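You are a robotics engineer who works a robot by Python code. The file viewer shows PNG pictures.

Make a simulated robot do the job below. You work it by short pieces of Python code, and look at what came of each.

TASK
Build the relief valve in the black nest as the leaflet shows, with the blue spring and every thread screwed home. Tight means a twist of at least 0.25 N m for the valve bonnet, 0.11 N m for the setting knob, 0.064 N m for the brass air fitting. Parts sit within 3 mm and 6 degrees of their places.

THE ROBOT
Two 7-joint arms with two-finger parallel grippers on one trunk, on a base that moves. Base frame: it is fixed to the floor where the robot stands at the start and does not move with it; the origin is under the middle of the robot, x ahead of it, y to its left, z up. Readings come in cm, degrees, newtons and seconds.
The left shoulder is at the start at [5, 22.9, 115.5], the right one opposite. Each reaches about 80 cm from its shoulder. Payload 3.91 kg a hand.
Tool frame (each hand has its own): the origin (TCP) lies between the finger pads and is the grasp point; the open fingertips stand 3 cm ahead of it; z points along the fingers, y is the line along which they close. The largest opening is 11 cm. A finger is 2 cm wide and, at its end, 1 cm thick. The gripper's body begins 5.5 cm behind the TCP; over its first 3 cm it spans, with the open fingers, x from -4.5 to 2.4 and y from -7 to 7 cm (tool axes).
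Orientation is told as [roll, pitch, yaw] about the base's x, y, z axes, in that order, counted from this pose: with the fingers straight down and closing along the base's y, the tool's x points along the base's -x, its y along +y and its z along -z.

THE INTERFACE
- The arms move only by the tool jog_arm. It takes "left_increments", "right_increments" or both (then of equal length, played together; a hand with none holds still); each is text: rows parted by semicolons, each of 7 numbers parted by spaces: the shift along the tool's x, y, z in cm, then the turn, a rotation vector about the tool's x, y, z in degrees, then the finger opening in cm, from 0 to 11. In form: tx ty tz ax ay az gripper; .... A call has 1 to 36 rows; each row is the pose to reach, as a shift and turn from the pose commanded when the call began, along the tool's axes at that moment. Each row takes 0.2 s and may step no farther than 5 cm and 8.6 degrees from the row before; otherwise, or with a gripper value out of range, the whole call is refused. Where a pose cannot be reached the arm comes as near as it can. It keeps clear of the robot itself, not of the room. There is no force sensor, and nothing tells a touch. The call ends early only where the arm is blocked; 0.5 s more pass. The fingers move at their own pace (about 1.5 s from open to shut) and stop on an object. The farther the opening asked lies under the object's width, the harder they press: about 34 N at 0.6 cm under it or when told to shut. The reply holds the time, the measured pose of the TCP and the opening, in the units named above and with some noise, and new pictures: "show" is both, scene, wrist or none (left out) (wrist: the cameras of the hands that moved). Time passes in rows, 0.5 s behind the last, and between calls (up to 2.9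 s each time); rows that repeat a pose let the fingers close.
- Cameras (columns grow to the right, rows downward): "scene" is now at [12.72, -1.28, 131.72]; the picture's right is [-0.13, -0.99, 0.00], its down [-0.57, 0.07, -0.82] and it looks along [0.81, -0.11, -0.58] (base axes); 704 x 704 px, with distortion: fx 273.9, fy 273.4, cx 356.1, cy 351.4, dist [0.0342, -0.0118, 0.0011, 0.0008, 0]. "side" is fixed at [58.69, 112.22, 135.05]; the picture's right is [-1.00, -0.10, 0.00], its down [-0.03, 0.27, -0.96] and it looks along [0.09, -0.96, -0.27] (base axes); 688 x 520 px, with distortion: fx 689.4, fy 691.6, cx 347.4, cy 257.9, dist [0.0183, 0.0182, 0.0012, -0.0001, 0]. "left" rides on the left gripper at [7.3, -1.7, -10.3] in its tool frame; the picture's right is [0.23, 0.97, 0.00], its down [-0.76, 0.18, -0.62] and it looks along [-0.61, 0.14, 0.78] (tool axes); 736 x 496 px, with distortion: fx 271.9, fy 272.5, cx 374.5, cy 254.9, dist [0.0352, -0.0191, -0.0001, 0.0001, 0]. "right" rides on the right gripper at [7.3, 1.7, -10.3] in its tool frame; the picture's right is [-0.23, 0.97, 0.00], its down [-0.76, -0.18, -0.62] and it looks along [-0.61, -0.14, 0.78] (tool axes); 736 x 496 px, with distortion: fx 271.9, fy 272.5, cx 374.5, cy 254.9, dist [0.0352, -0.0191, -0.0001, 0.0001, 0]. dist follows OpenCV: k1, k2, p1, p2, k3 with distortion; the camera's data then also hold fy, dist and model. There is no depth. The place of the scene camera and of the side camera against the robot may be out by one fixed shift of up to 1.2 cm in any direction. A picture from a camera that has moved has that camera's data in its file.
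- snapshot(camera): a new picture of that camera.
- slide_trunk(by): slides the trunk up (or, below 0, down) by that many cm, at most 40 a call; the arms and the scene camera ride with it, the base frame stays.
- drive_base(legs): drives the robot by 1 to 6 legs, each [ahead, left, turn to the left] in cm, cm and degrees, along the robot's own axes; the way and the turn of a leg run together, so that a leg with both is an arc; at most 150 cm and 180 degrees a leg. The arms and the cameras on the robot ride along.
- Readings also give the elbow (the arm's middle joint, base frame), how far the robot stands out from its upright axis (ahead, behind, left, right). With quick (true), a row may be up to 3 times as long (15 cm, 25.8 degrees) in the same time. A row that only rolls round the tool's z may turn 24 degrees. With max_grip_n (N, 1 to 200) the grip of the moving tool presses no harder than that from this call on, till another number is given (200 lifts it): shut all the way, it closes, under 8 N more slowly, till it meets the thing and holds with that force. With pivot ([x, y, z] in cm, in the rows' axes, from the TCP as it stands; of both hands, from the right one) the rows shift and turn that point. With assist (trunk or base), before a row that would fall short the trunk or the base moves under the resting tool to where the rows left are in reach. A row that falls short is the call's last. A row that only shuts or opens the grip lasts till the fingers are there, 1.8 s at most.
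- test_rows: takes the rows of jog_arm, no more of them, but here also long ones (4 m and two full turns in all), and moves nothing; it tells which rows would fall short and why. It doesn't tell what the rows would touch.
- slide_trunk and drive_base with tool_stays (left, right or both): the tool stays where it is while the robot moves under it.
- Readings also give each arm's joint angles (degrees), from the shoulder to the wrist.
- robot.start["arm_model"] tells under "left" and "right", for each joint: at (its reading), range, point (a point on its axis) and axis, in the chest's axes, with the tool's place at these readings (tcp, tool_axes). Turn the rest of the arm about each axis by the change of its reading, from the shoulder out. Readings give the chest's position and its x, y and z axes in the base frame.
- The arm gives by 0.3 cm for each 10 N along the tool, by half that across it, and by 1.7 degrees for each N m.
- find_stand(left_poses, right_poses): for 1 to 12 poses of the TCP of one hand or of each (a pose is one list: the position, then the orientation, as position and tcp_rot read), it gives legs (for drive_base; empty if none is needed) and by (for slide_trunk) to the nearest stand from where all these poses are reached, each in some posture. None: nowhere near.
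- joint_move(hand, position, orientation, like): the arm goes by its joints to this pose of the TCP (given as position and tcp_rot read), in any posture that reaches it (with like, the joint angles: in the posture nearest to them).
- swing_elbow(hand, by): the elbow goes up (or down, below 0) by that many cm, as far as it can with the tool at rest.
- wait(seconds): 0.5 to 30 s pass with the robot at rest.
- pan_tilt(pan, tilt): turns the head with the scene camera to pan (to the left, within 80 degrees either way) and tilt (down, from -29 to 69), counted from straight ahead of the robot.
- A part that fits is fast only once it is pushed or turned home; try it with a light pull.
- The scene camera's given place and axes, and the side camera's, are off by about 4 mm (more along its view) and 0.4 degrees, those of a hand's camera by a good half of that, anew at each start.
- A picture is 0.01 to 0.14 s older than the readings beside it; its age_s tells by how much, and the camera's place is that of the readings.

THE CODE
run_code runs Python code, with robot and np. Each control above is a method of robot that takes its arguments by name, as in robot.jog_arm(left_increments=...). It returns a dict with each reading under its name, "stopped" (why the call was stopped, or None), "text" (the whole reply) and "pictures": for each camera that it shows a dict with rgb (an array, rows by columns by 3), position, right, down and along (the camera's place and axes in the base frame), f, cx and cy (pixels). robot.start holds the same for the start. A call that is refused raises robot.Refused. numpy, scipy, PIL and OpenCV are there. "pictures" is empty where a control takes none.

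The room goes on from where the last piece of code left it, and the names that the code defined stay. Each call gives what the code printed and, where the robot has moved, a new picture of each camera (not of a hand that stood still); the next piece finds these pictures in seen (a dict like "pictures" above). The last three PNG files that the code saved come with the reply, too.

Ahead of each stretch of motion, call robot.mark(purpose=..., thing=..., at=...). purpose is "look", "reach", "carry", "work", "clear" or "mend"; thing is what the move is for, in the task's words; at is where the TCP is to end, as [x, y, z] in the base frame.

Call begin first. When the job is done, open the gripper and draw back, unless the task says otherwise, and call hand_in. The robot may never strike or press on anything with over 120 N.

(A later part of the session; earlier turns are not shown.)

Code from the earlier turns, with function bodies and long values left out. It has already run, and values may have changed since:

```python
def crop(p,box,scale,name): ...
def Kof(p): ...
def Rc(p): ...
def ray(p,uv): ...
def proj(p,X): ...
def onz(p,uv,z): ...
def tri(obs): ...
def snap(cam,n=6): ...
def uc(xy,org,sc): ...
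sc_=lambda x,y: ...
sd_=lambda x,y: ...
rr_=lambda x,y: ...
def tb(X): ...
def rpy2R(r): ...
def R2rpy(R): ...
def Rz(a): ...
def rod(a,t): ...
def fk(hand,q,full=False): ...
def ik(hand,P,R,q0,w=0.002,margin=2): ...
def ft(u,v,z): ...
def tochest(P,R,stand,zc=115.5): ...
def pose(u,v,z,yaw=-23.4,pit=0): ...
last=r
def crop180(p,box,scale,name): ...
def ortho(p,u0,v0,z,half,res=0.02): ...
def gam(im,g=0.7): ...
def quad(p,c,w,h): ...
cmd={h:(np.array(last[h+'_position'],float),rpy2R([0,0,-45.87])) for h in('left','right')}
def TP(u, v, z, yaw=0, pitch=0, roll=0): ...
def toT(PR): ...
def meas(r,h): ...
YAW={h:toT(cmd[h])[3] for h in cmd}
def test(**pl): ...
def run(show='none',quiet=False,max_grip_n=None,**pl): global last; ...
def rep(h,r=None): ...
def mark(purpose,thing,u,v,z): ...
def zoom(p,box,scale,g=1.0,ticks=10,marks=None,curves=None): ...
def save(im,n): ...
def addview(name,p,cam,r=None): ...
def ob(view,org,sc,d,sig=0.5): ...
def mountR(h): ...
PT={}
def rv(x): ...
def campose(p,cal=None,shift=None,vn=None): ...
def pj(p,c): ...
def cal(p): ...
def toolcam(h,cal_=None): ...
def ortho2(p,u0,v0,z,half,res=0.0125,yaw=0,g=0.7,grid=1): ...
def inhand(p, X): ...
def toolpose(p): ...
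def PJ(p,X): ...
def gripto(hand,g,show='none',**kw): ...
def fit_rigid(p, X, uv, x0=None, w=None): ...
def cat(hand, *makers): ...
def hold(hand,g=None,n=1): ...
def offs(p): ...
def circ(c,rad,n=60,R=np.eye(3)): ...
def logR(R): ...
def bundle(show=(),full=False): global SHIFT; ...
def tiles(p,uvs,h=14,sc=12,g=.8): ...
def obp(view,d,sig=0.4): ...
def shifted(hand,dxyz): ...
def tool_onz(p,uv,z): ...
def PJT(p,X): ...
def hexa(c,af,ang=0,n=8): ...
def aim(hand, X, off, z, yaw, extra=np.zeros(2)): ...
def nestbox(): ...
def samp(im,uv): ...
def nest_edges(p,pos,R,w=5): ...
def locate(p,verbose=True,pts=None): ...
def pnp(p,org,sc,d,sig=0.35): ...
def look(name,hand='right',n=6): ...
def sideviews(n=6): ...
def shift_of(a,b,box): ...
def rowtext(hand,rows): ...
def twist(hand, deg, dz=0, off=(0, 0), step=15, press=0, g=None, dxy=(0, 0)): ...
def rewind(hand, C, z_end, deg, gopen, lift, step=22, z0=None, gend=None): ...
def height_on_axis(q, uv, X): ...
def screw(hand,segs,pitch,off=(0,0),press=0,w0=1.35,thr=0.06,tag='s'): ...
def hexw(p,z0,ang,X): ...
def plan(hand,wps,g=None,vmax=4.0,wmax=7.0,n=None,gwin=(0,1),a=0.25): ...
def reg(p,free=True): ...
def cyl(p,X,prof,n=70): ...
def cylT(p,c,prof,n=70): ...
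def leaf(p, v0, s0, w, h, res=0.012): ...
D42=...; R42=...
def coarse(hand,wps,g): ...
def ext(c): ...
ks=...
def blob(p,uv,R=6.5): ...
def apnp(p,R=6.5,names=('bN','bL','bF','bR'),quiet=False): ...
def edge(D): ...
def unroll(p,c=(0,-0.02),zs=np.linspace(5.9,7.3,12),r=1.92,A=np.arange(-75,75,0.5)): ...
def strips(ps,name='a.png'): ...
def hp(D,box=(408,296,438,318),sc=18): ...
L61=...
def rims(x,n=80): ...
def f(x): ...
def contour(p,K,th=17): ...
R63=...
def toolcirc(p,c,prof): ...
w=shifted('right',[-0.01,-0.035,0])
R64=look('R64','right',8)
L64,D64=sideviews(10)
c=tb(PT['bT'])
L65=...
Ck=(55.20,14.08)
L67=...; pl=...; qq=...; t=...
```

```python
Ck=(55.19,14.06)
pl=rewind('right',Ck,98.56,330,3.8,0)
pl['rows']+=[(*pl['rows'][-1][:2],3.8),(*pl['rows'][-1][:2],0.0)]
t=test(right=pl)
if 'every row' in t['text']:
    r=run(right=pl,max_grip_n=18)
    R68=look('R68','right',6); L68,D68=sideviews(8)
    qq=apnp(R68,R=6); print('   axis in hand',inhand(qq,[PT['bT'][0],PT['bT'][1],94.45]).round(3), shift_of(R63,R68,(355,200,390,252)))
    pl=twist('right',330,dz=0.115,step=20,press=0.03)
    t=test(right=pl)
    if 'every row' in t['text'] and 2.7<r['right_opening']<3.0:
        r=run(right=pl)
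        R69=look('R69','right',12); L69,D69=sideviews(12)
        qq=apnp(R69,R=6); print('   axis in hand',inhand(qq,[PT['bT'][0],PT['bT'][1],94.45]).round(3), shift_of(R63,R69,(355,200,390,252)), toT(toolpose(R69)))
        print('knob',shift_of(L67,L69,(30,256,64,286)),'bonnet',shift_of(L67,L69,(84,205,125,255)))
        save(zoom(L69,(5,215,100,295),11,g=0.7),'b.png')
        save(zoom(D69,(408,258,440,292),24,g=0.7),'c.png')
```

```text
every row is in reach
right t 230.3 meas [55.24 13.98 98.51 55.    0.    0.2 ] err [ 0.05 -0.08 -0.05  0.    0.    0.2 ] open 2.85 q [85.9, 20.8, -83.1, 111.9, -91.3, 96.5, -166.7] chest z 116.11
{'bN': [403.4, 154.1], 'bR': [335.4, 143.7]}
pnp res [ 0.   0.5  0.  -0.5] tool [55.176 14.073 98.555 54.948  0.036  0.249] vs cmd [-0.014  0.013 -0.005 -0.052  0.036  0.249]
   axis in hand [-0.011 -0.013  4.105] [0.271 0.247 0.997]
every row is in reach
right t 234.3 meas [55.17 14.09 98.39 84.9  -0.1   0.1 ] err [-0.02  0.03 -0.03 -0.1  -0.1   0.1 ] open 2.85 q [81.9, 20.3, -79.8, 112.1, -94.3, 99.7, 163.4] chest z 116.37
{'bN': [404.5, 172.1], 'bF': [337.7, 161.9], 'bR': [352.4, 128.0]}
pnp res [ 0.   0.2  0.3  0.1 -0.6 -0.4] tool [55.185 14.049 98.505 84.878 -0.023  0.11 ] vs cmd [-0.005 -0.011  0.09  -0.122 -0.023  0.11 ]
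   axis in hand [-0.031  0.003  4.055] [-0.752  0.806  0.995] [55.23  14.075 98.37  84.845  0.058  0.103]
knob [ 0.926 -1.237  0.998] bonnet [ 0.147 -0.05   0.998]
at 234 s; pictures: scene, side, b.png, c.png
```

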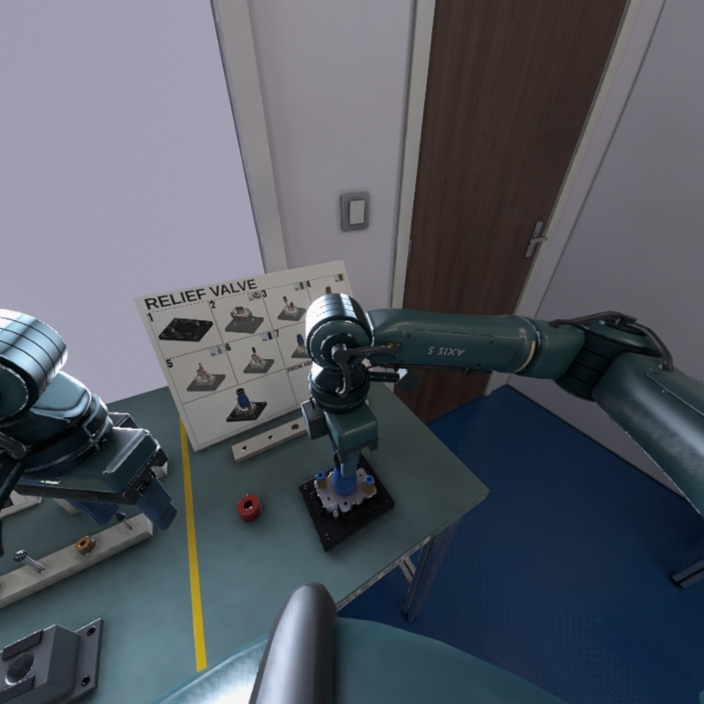

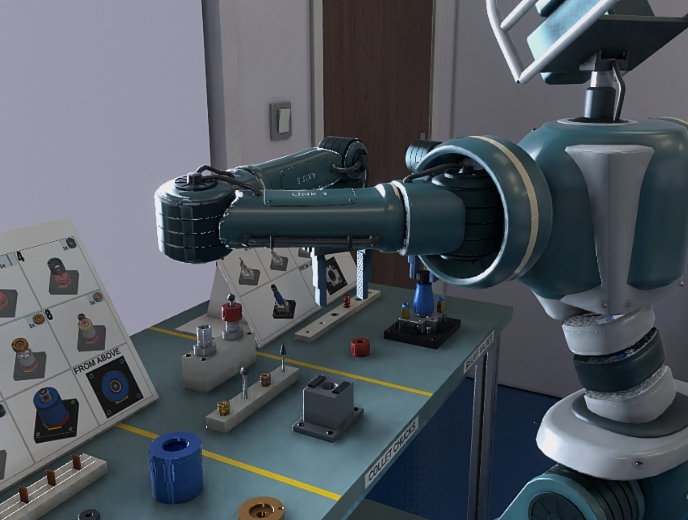

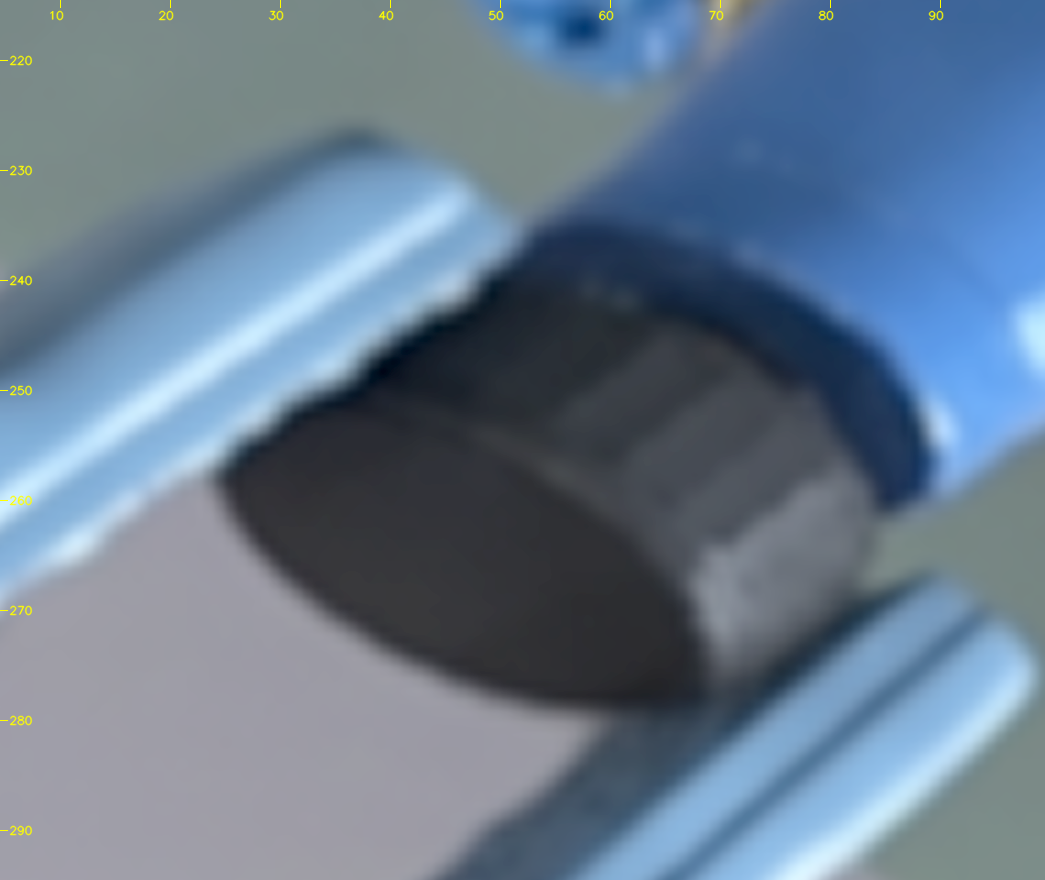

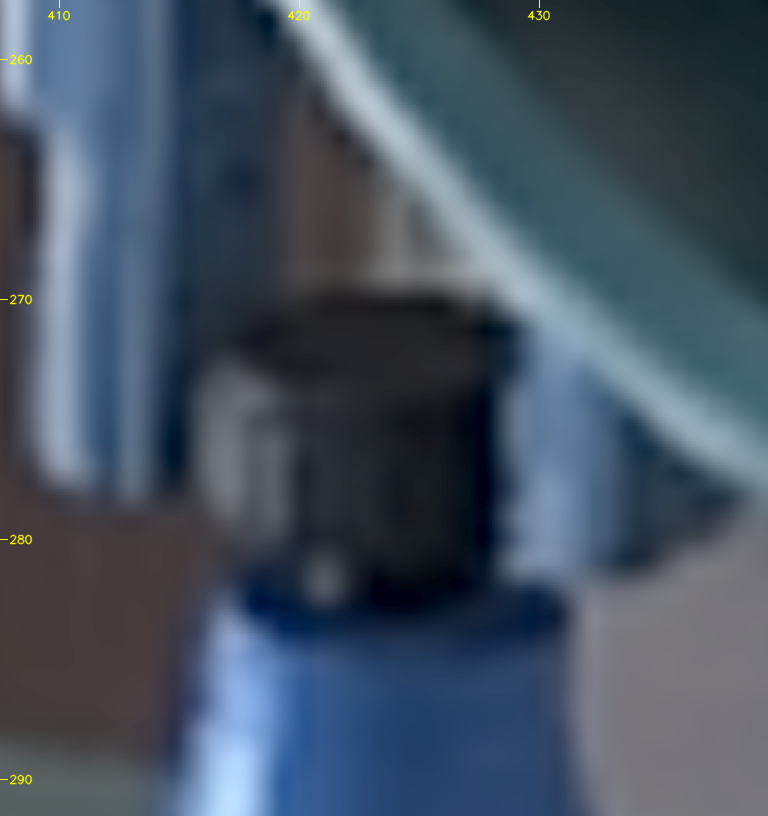

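```python
Ck=(55.19,14.07)
pl=rewind('right',Ck,98.44,270,3.8,0)
pl['rows']+=[(*pl['rows'][-1][:2],3.8),(*pl['rows'][-1][:2],0.0)]
t=test(right=pl)
if 'every row' in t['text']:
    r=run(right=pl,max_grip_n=22)
    R70=look('R70','right',12); L70,D70=sideviews(12)
    qq=apnp(R70,R=6); print('   axis in hand',inhand(qq,[PT['bT'][0],PT['bT'][1],94.45]).round(3), shift_of(R63,R70,(355,200,390,252)))
    if 2.7<r['right_opening']<3.0:
        r=run(right=twist('right',120,dz=0.035,step=18,press=0.02))
        R71=look('R71','right',12); L71,D71=sideviews(12)
        print(toT(toolpose(R71)))
        save(np.hstack([zoom(p,(335,180,410,255),8,g=0.45) for p in (R70,R71)]),'a.png')
        save(np.hstack([zoom(p,(15,225,95,290),7,g=0.55) for p in (L70,L71)]),'b.png')
        save(np.hstack([zoom(p,(408,262,440,292),17,g=0.6) for p in (D70,D71)]),'c.png')
```

```text
every row is in reach
right t 238.9 meas [55.11 13.98 98.28 -4.8  -0.1   0.2 ] err [-0.08 -0.09 -0.16  0.2  -0.1   0.2 ] open 2.84 q [85.5, 21.0, -83.5, 112.2, -92.0, 96.0, -106.9] chest z 116.37
{'bN': [376.9, 131.8], 'bL': [409.5, 149.0], 'bR': [336.2, 184.8]}
pnp res [ 0.   0.   0.1  0.2 -0.2 -0.3] tool [55.177 14.074 98.378 -4.853 -0.037  0.187] vs cmd [-0.013  0.004 -0.062  0.147 -0.037  0.187]
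   axis in hand [ 0.003 -0.004  3.928] [-1.804  1.24   0.989]
right t 241.2 meas [  55.29   14.07   98.3  -124.3     0.1    -0.3 ] err [ 0.1  -0.   -0.08  0.7   0.1  -0.3 ] open 2.83 q [83.7, 20.7, -81.7, 112.1, -93.1, 97.7, 12.6] chest z 116.37
[  55.167   14.092   98.395 -124.329    0.06    -0.079]
at 241 s; pictures: scene, right, side, a.png, b.png, c.png
```

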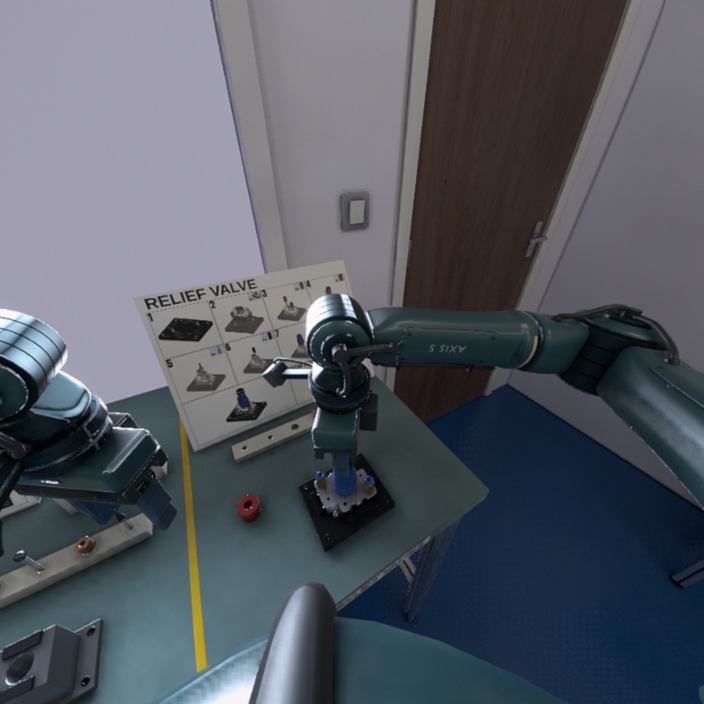

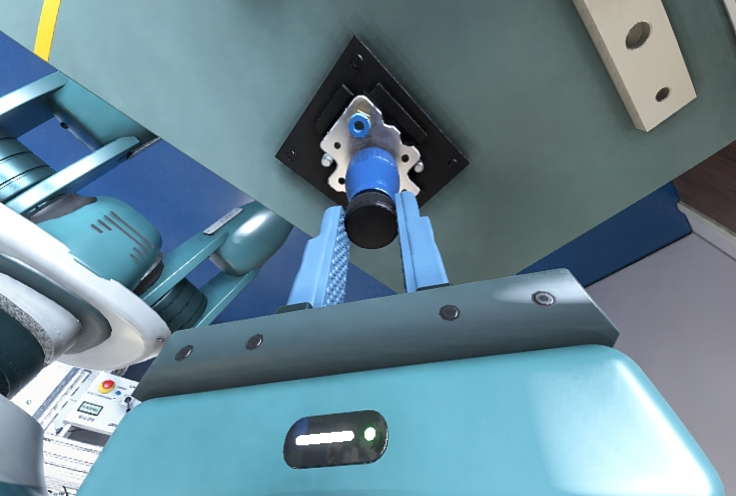

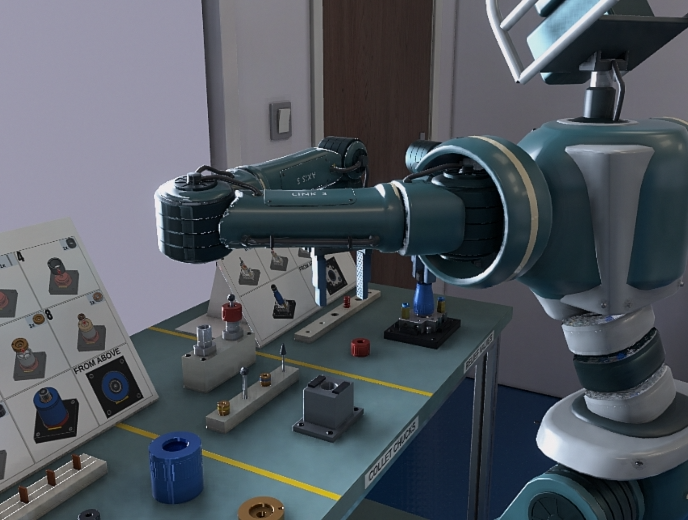

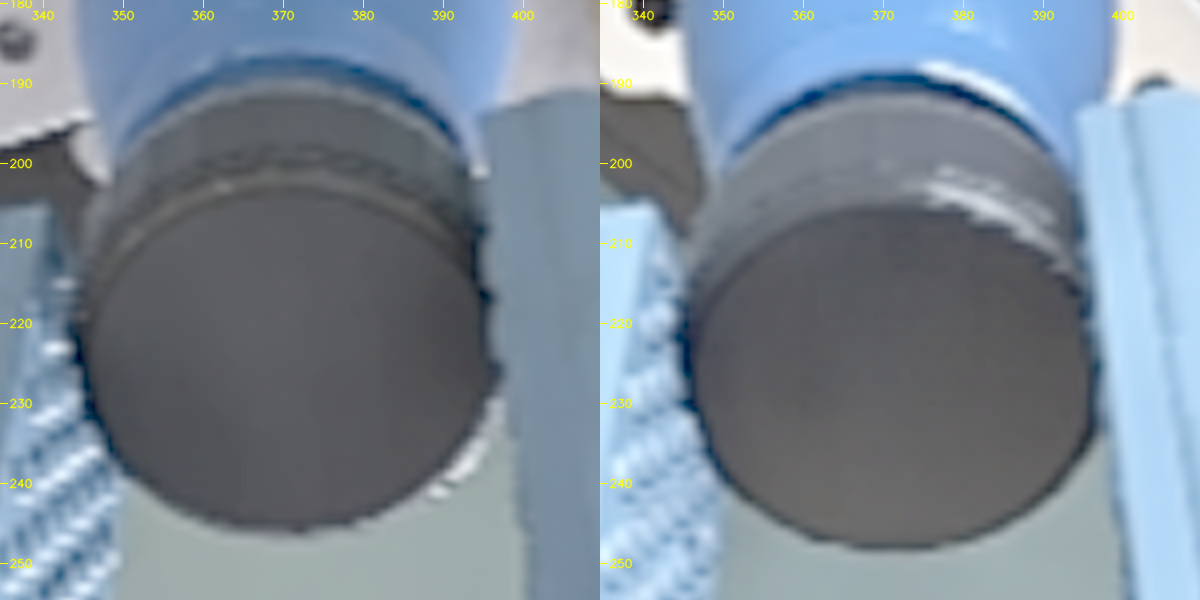

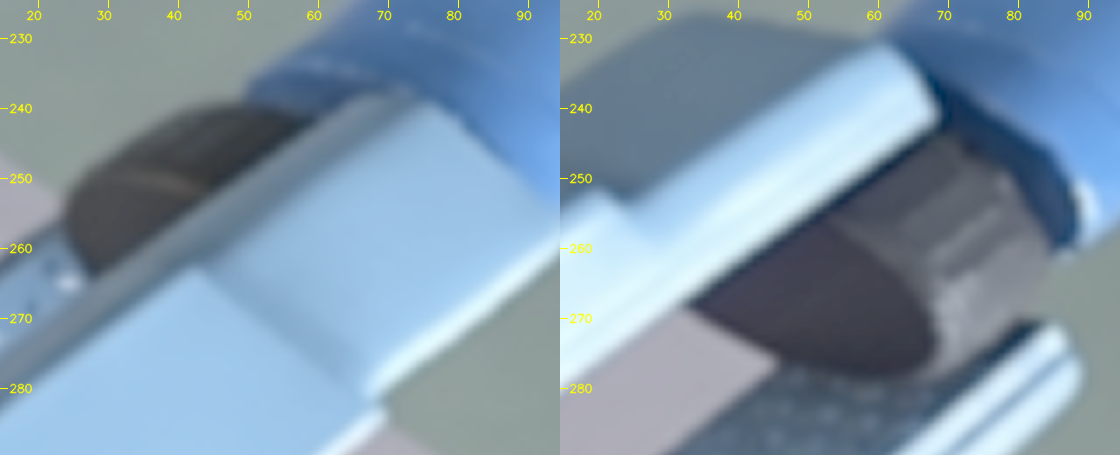

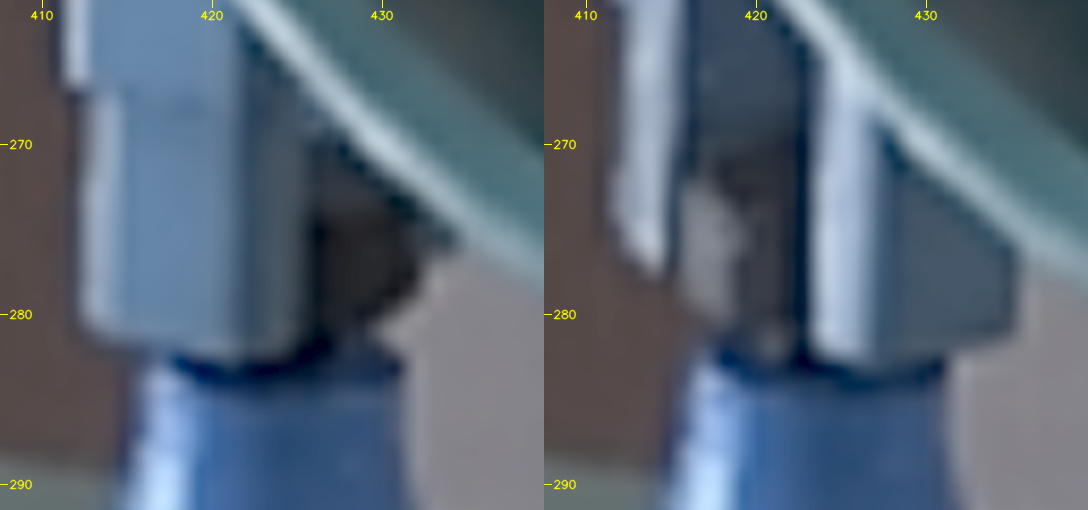

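```python
r=run(right=twist('right',15,dz=0.0,step=8))
R72=look('R72','right',12); L72,D72=sideviews(24)
print(toT(toolpose(R72)))
save(np.hstack([zoom(p,(45,232,95,285),8,g=0.5) for p in (L69,L71,L72)]),'b.png')
save(np.hstack([zoom(p,(335,180,410,255),8,g=0.45) for p in (R71,R72)]),'a.png')
```

```text
right t 242.3 meas [  55.29   14.07   98.29 -139.5     0.3     0.  ] err [ 0.1   0.   -0.09  0.5   0.3   0.  ] open 2.83 q [83.4, 20.7, -81.4, 112.2, -93.4, 97.9, 28.0] chest z 116.37
[  55.335   14.179   98.339 -139.531    0.113   -0.114]
at 242 s; pictures: scene, right, side, b.png, a.png
```

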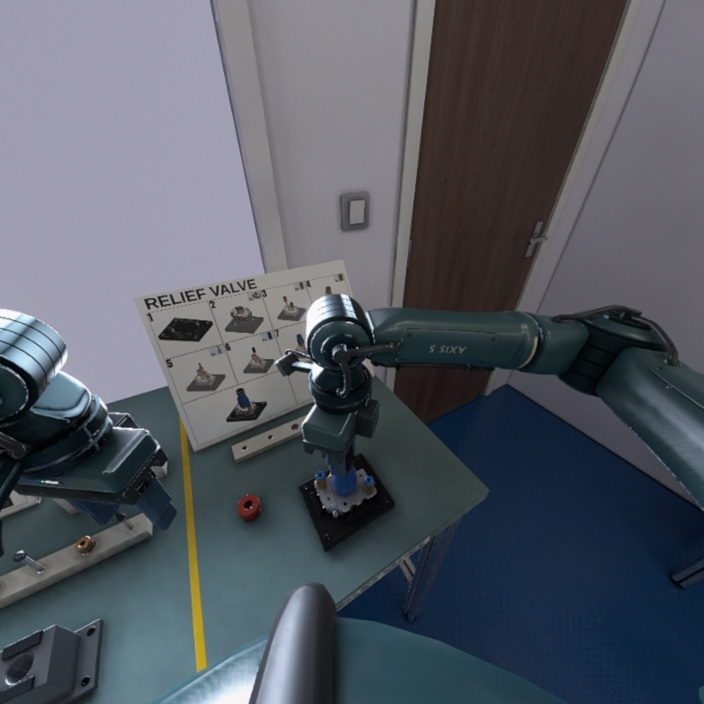

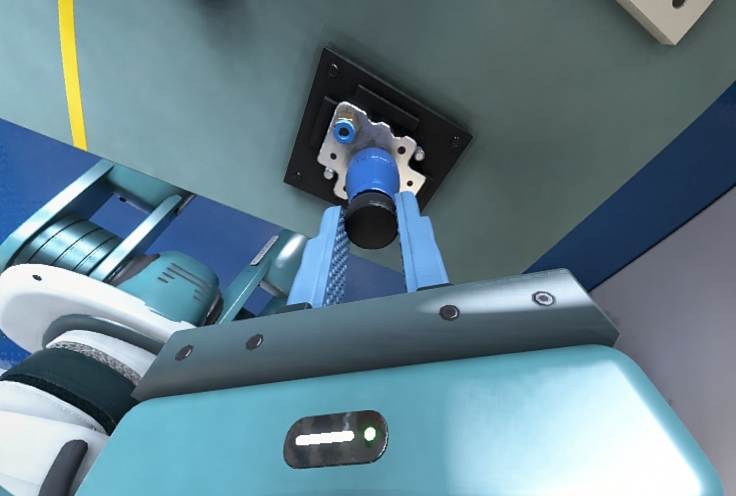

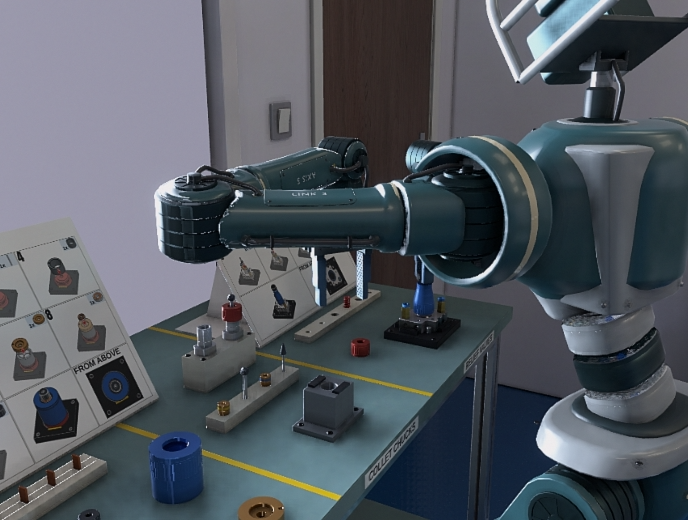

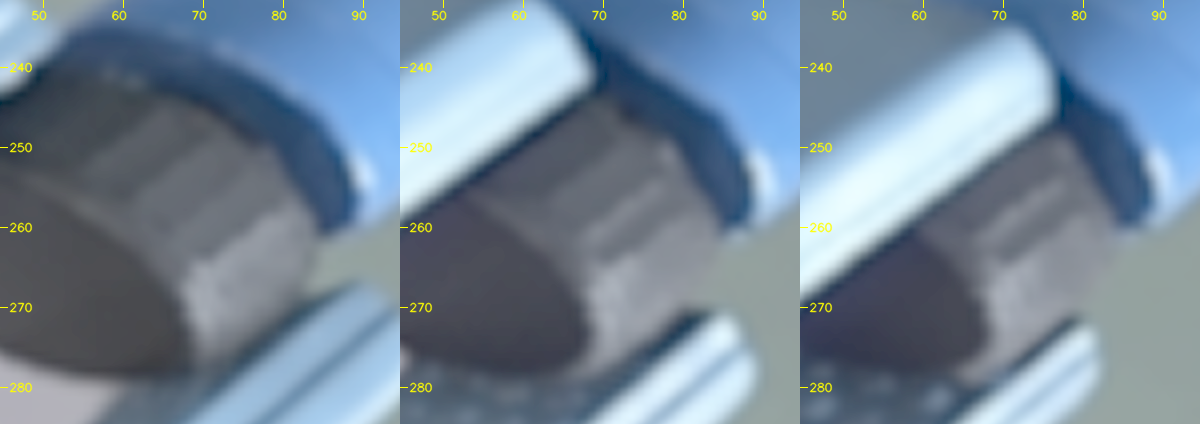

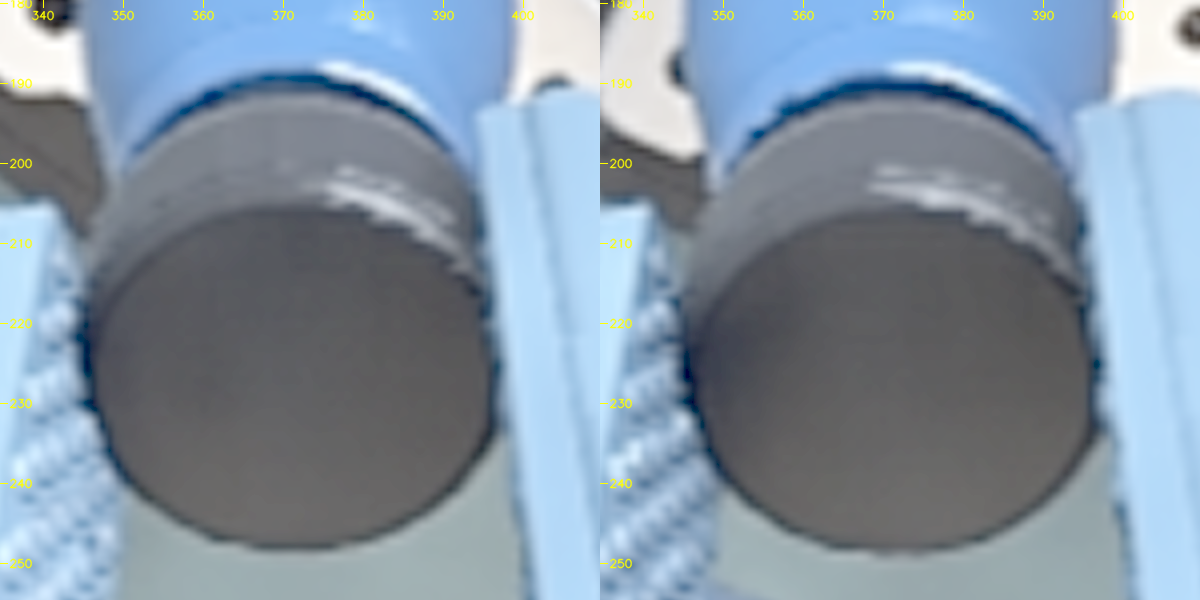

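```python
mark('clear','setting knob',57,-5,104)
r=gripto('right',4.2)
R73=look('R73','right',8); print(toT(toolpose(R73)))
q=toT(cmd['right']); y=YAW['right']
pl=plan('right',[(q[0],q[1],100.8,y),(q[0]+0.3,q[1]-3.5,103.2,y+8),(57,-5,104,y+50)],g=6.0,vmax=3.0,gwin=(0.2,0.9))
t=test(right=pl)
if 'every row' in t['text']:
    r=run(right=pl)
    R74=look('R74','right',8); L74,D74=sideviews(12)
    S74=snap('scene',8); S74['cam']='scene'
    save(zoom(L74,(10,110,240,300),4.5,g=0.7),'a.png')
    save(zoom(D74,(378,258,468,355),10,g=0.7),'b.png')
    save(zoom(S74,(190,365,410,560),4.5,g=0.7),'c.png')
```

```text
right t 242.8 meas [  55.3    14.07   98.29 -140.1     0.2    -0.1 ] err [ 0.11 -0.   -0.09 -0.1   0.2  -0.1 ] open 4.16 q [83.4, 20.7, -81.4, 112.2, -93.4, 97.9, 28.5] chest z 116.37
[  55.293   14.105   98.281 -140.08     0.109   -0.157]
every row is in reach
right t 245.7 meas [ 57.08  -5.07 103.81 -90.     0.1    0.1 ] err [ 0.08 -0.07 -0.19  0.    0.1   0.1 ] open 6.07 q [86.4, 44.7, -75.2, 104.1, -89.5, 102.3, -53.4] chest z 117.36
at 246 s; pictures: scene, right, side, a.png, b.png, c.png
```

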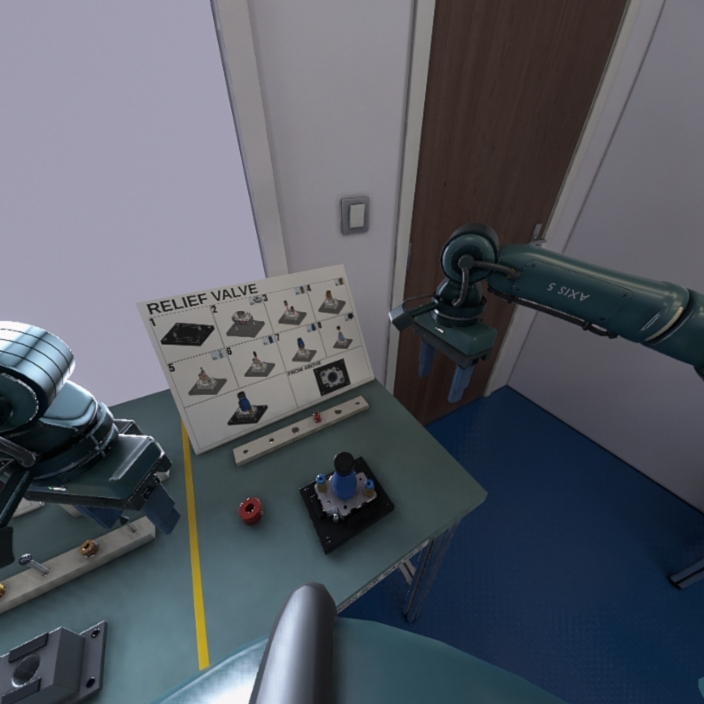

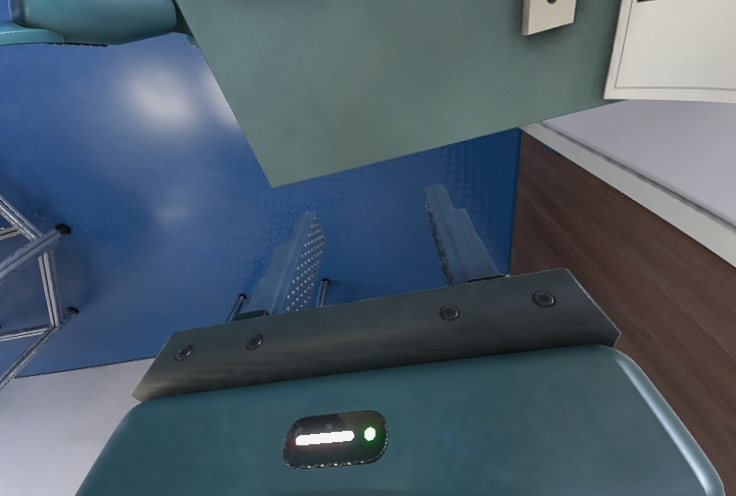

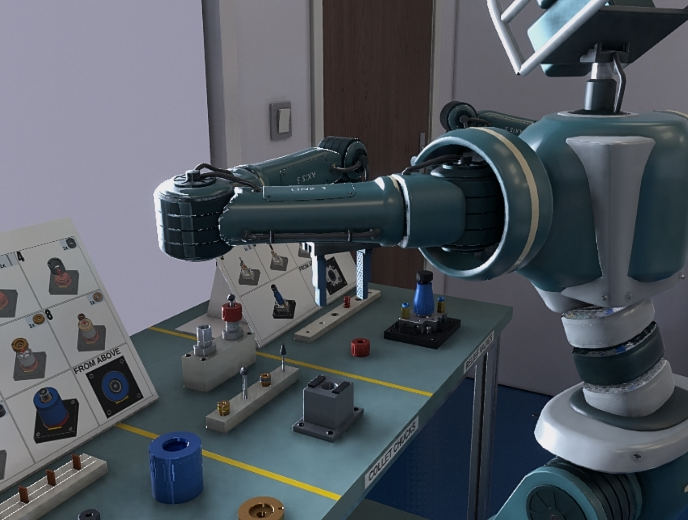

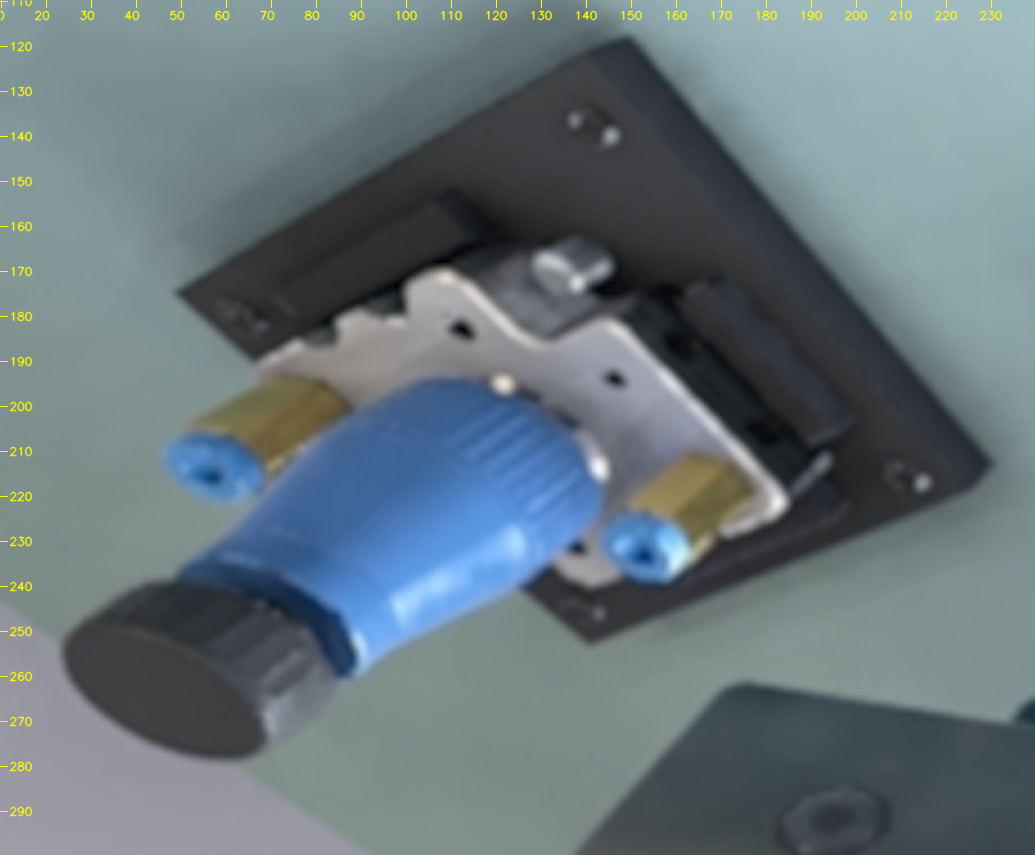

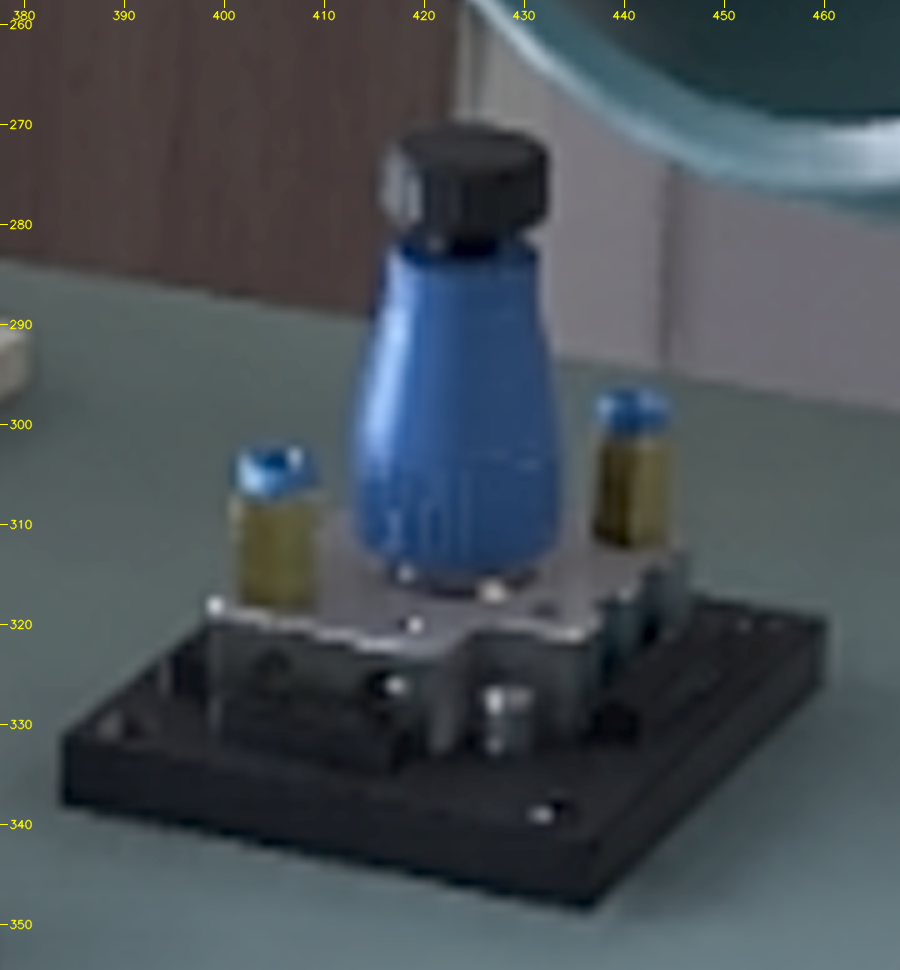

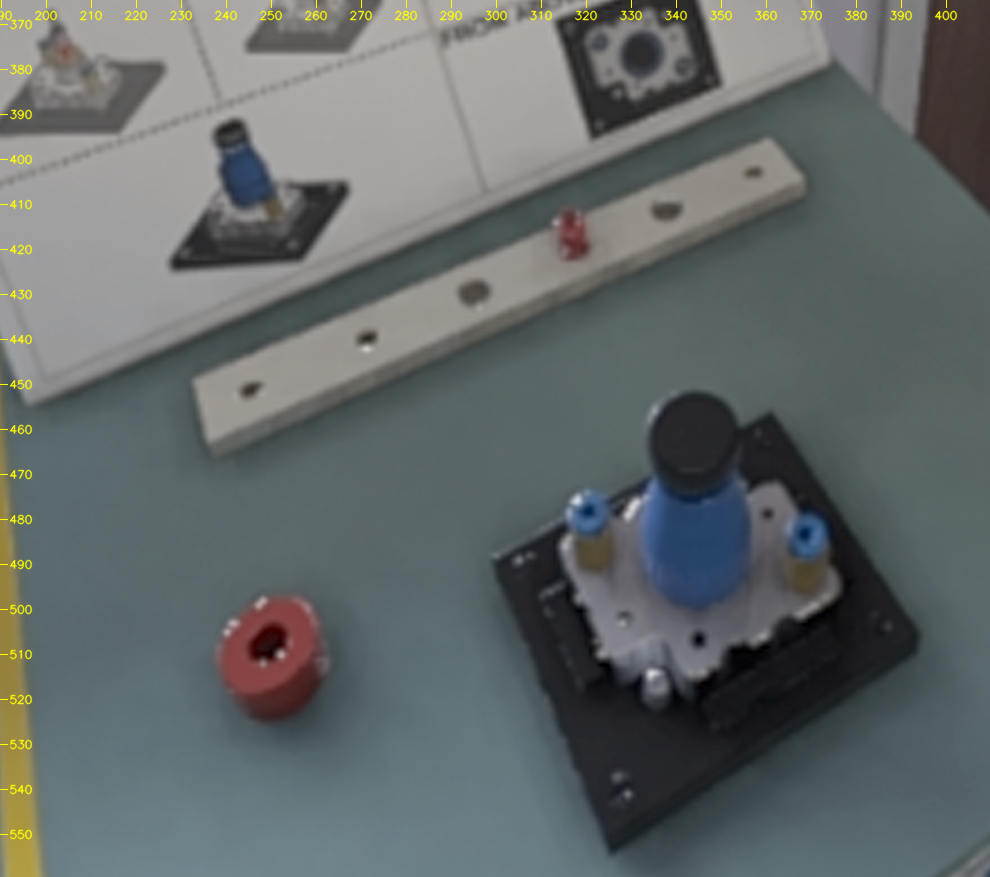

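```python
for nm,box in dict(plate=(398,316,440,326),fitB=(399,300,411,318),fitA=(436,294,448,312),nest=(382,326,462,350)).items():
    print(nm,shift_of(D42,D74,box))
print('left cam: body',shift_of(L61,L74,(100,168,155,192)),'nest',shift_of(L61,L74,(120,112,170,150)),'bonnet',shift_of(L61,L74,(100,195,145,245)))
st=robot.start['pictures']['side']['rgb']
save(np.hstack([st[200:520,0:520],D74['rgb'][200:520,0:520]]),'a.png')
# leaflet's finished picture, as seen by the right camera earlier
save(zoom(R42,(640,205,736,315),8,g=0.8,ticks=0),'b.png')
print(last['left_opening'],last['right_opening'],tb(last['left_position']),tb(last['right_position']))
```

```text
plate [-0.131  0.18   0.89 ]
fitB [-0.26  -0.293  0.959]
fitA [-0.111 -0.892  0.76 ]
nest [-0.15   0.012  0.994]
left cam: body [0.486 0.273 0.99 ] nest [0.286 0.403 0.998] bonnet [0.246 0.128 0.993]
6.0 6.07 [ 58.974  38.062 101.03 ] [ 57.077  -5.069 103.81 ]
at 246 s; pictures: a.png, b.png
```

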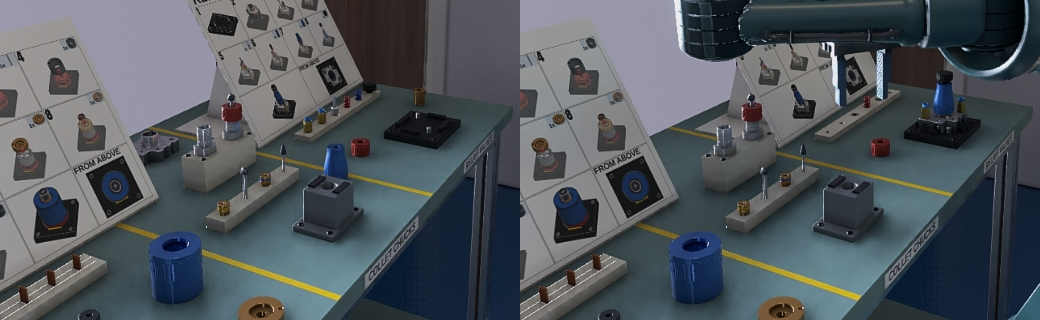

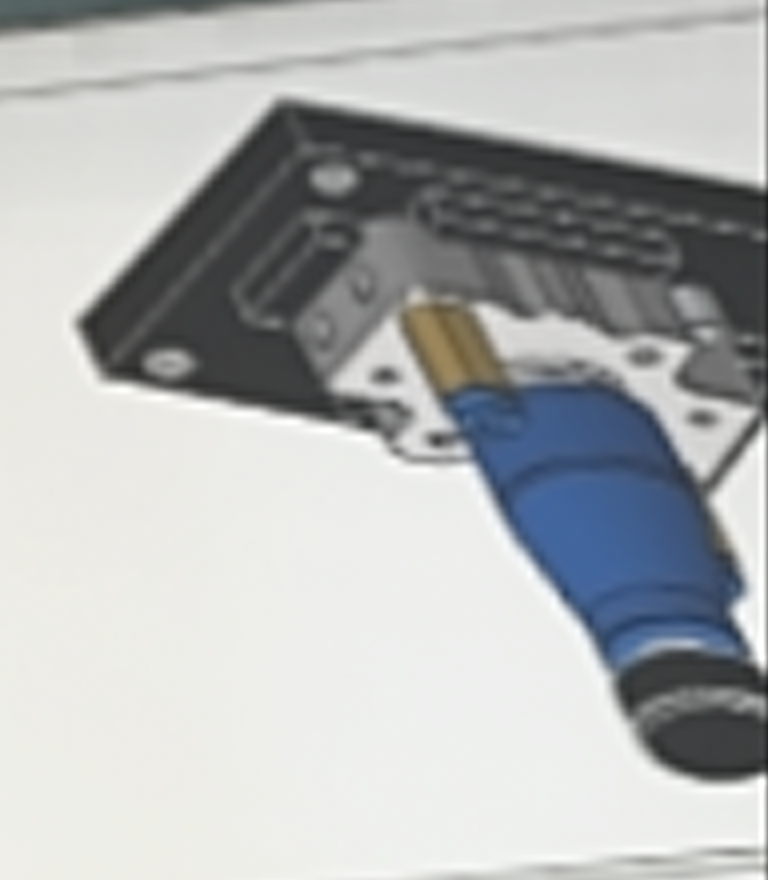

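Request:
hand_in()

```text
Handed in.
```

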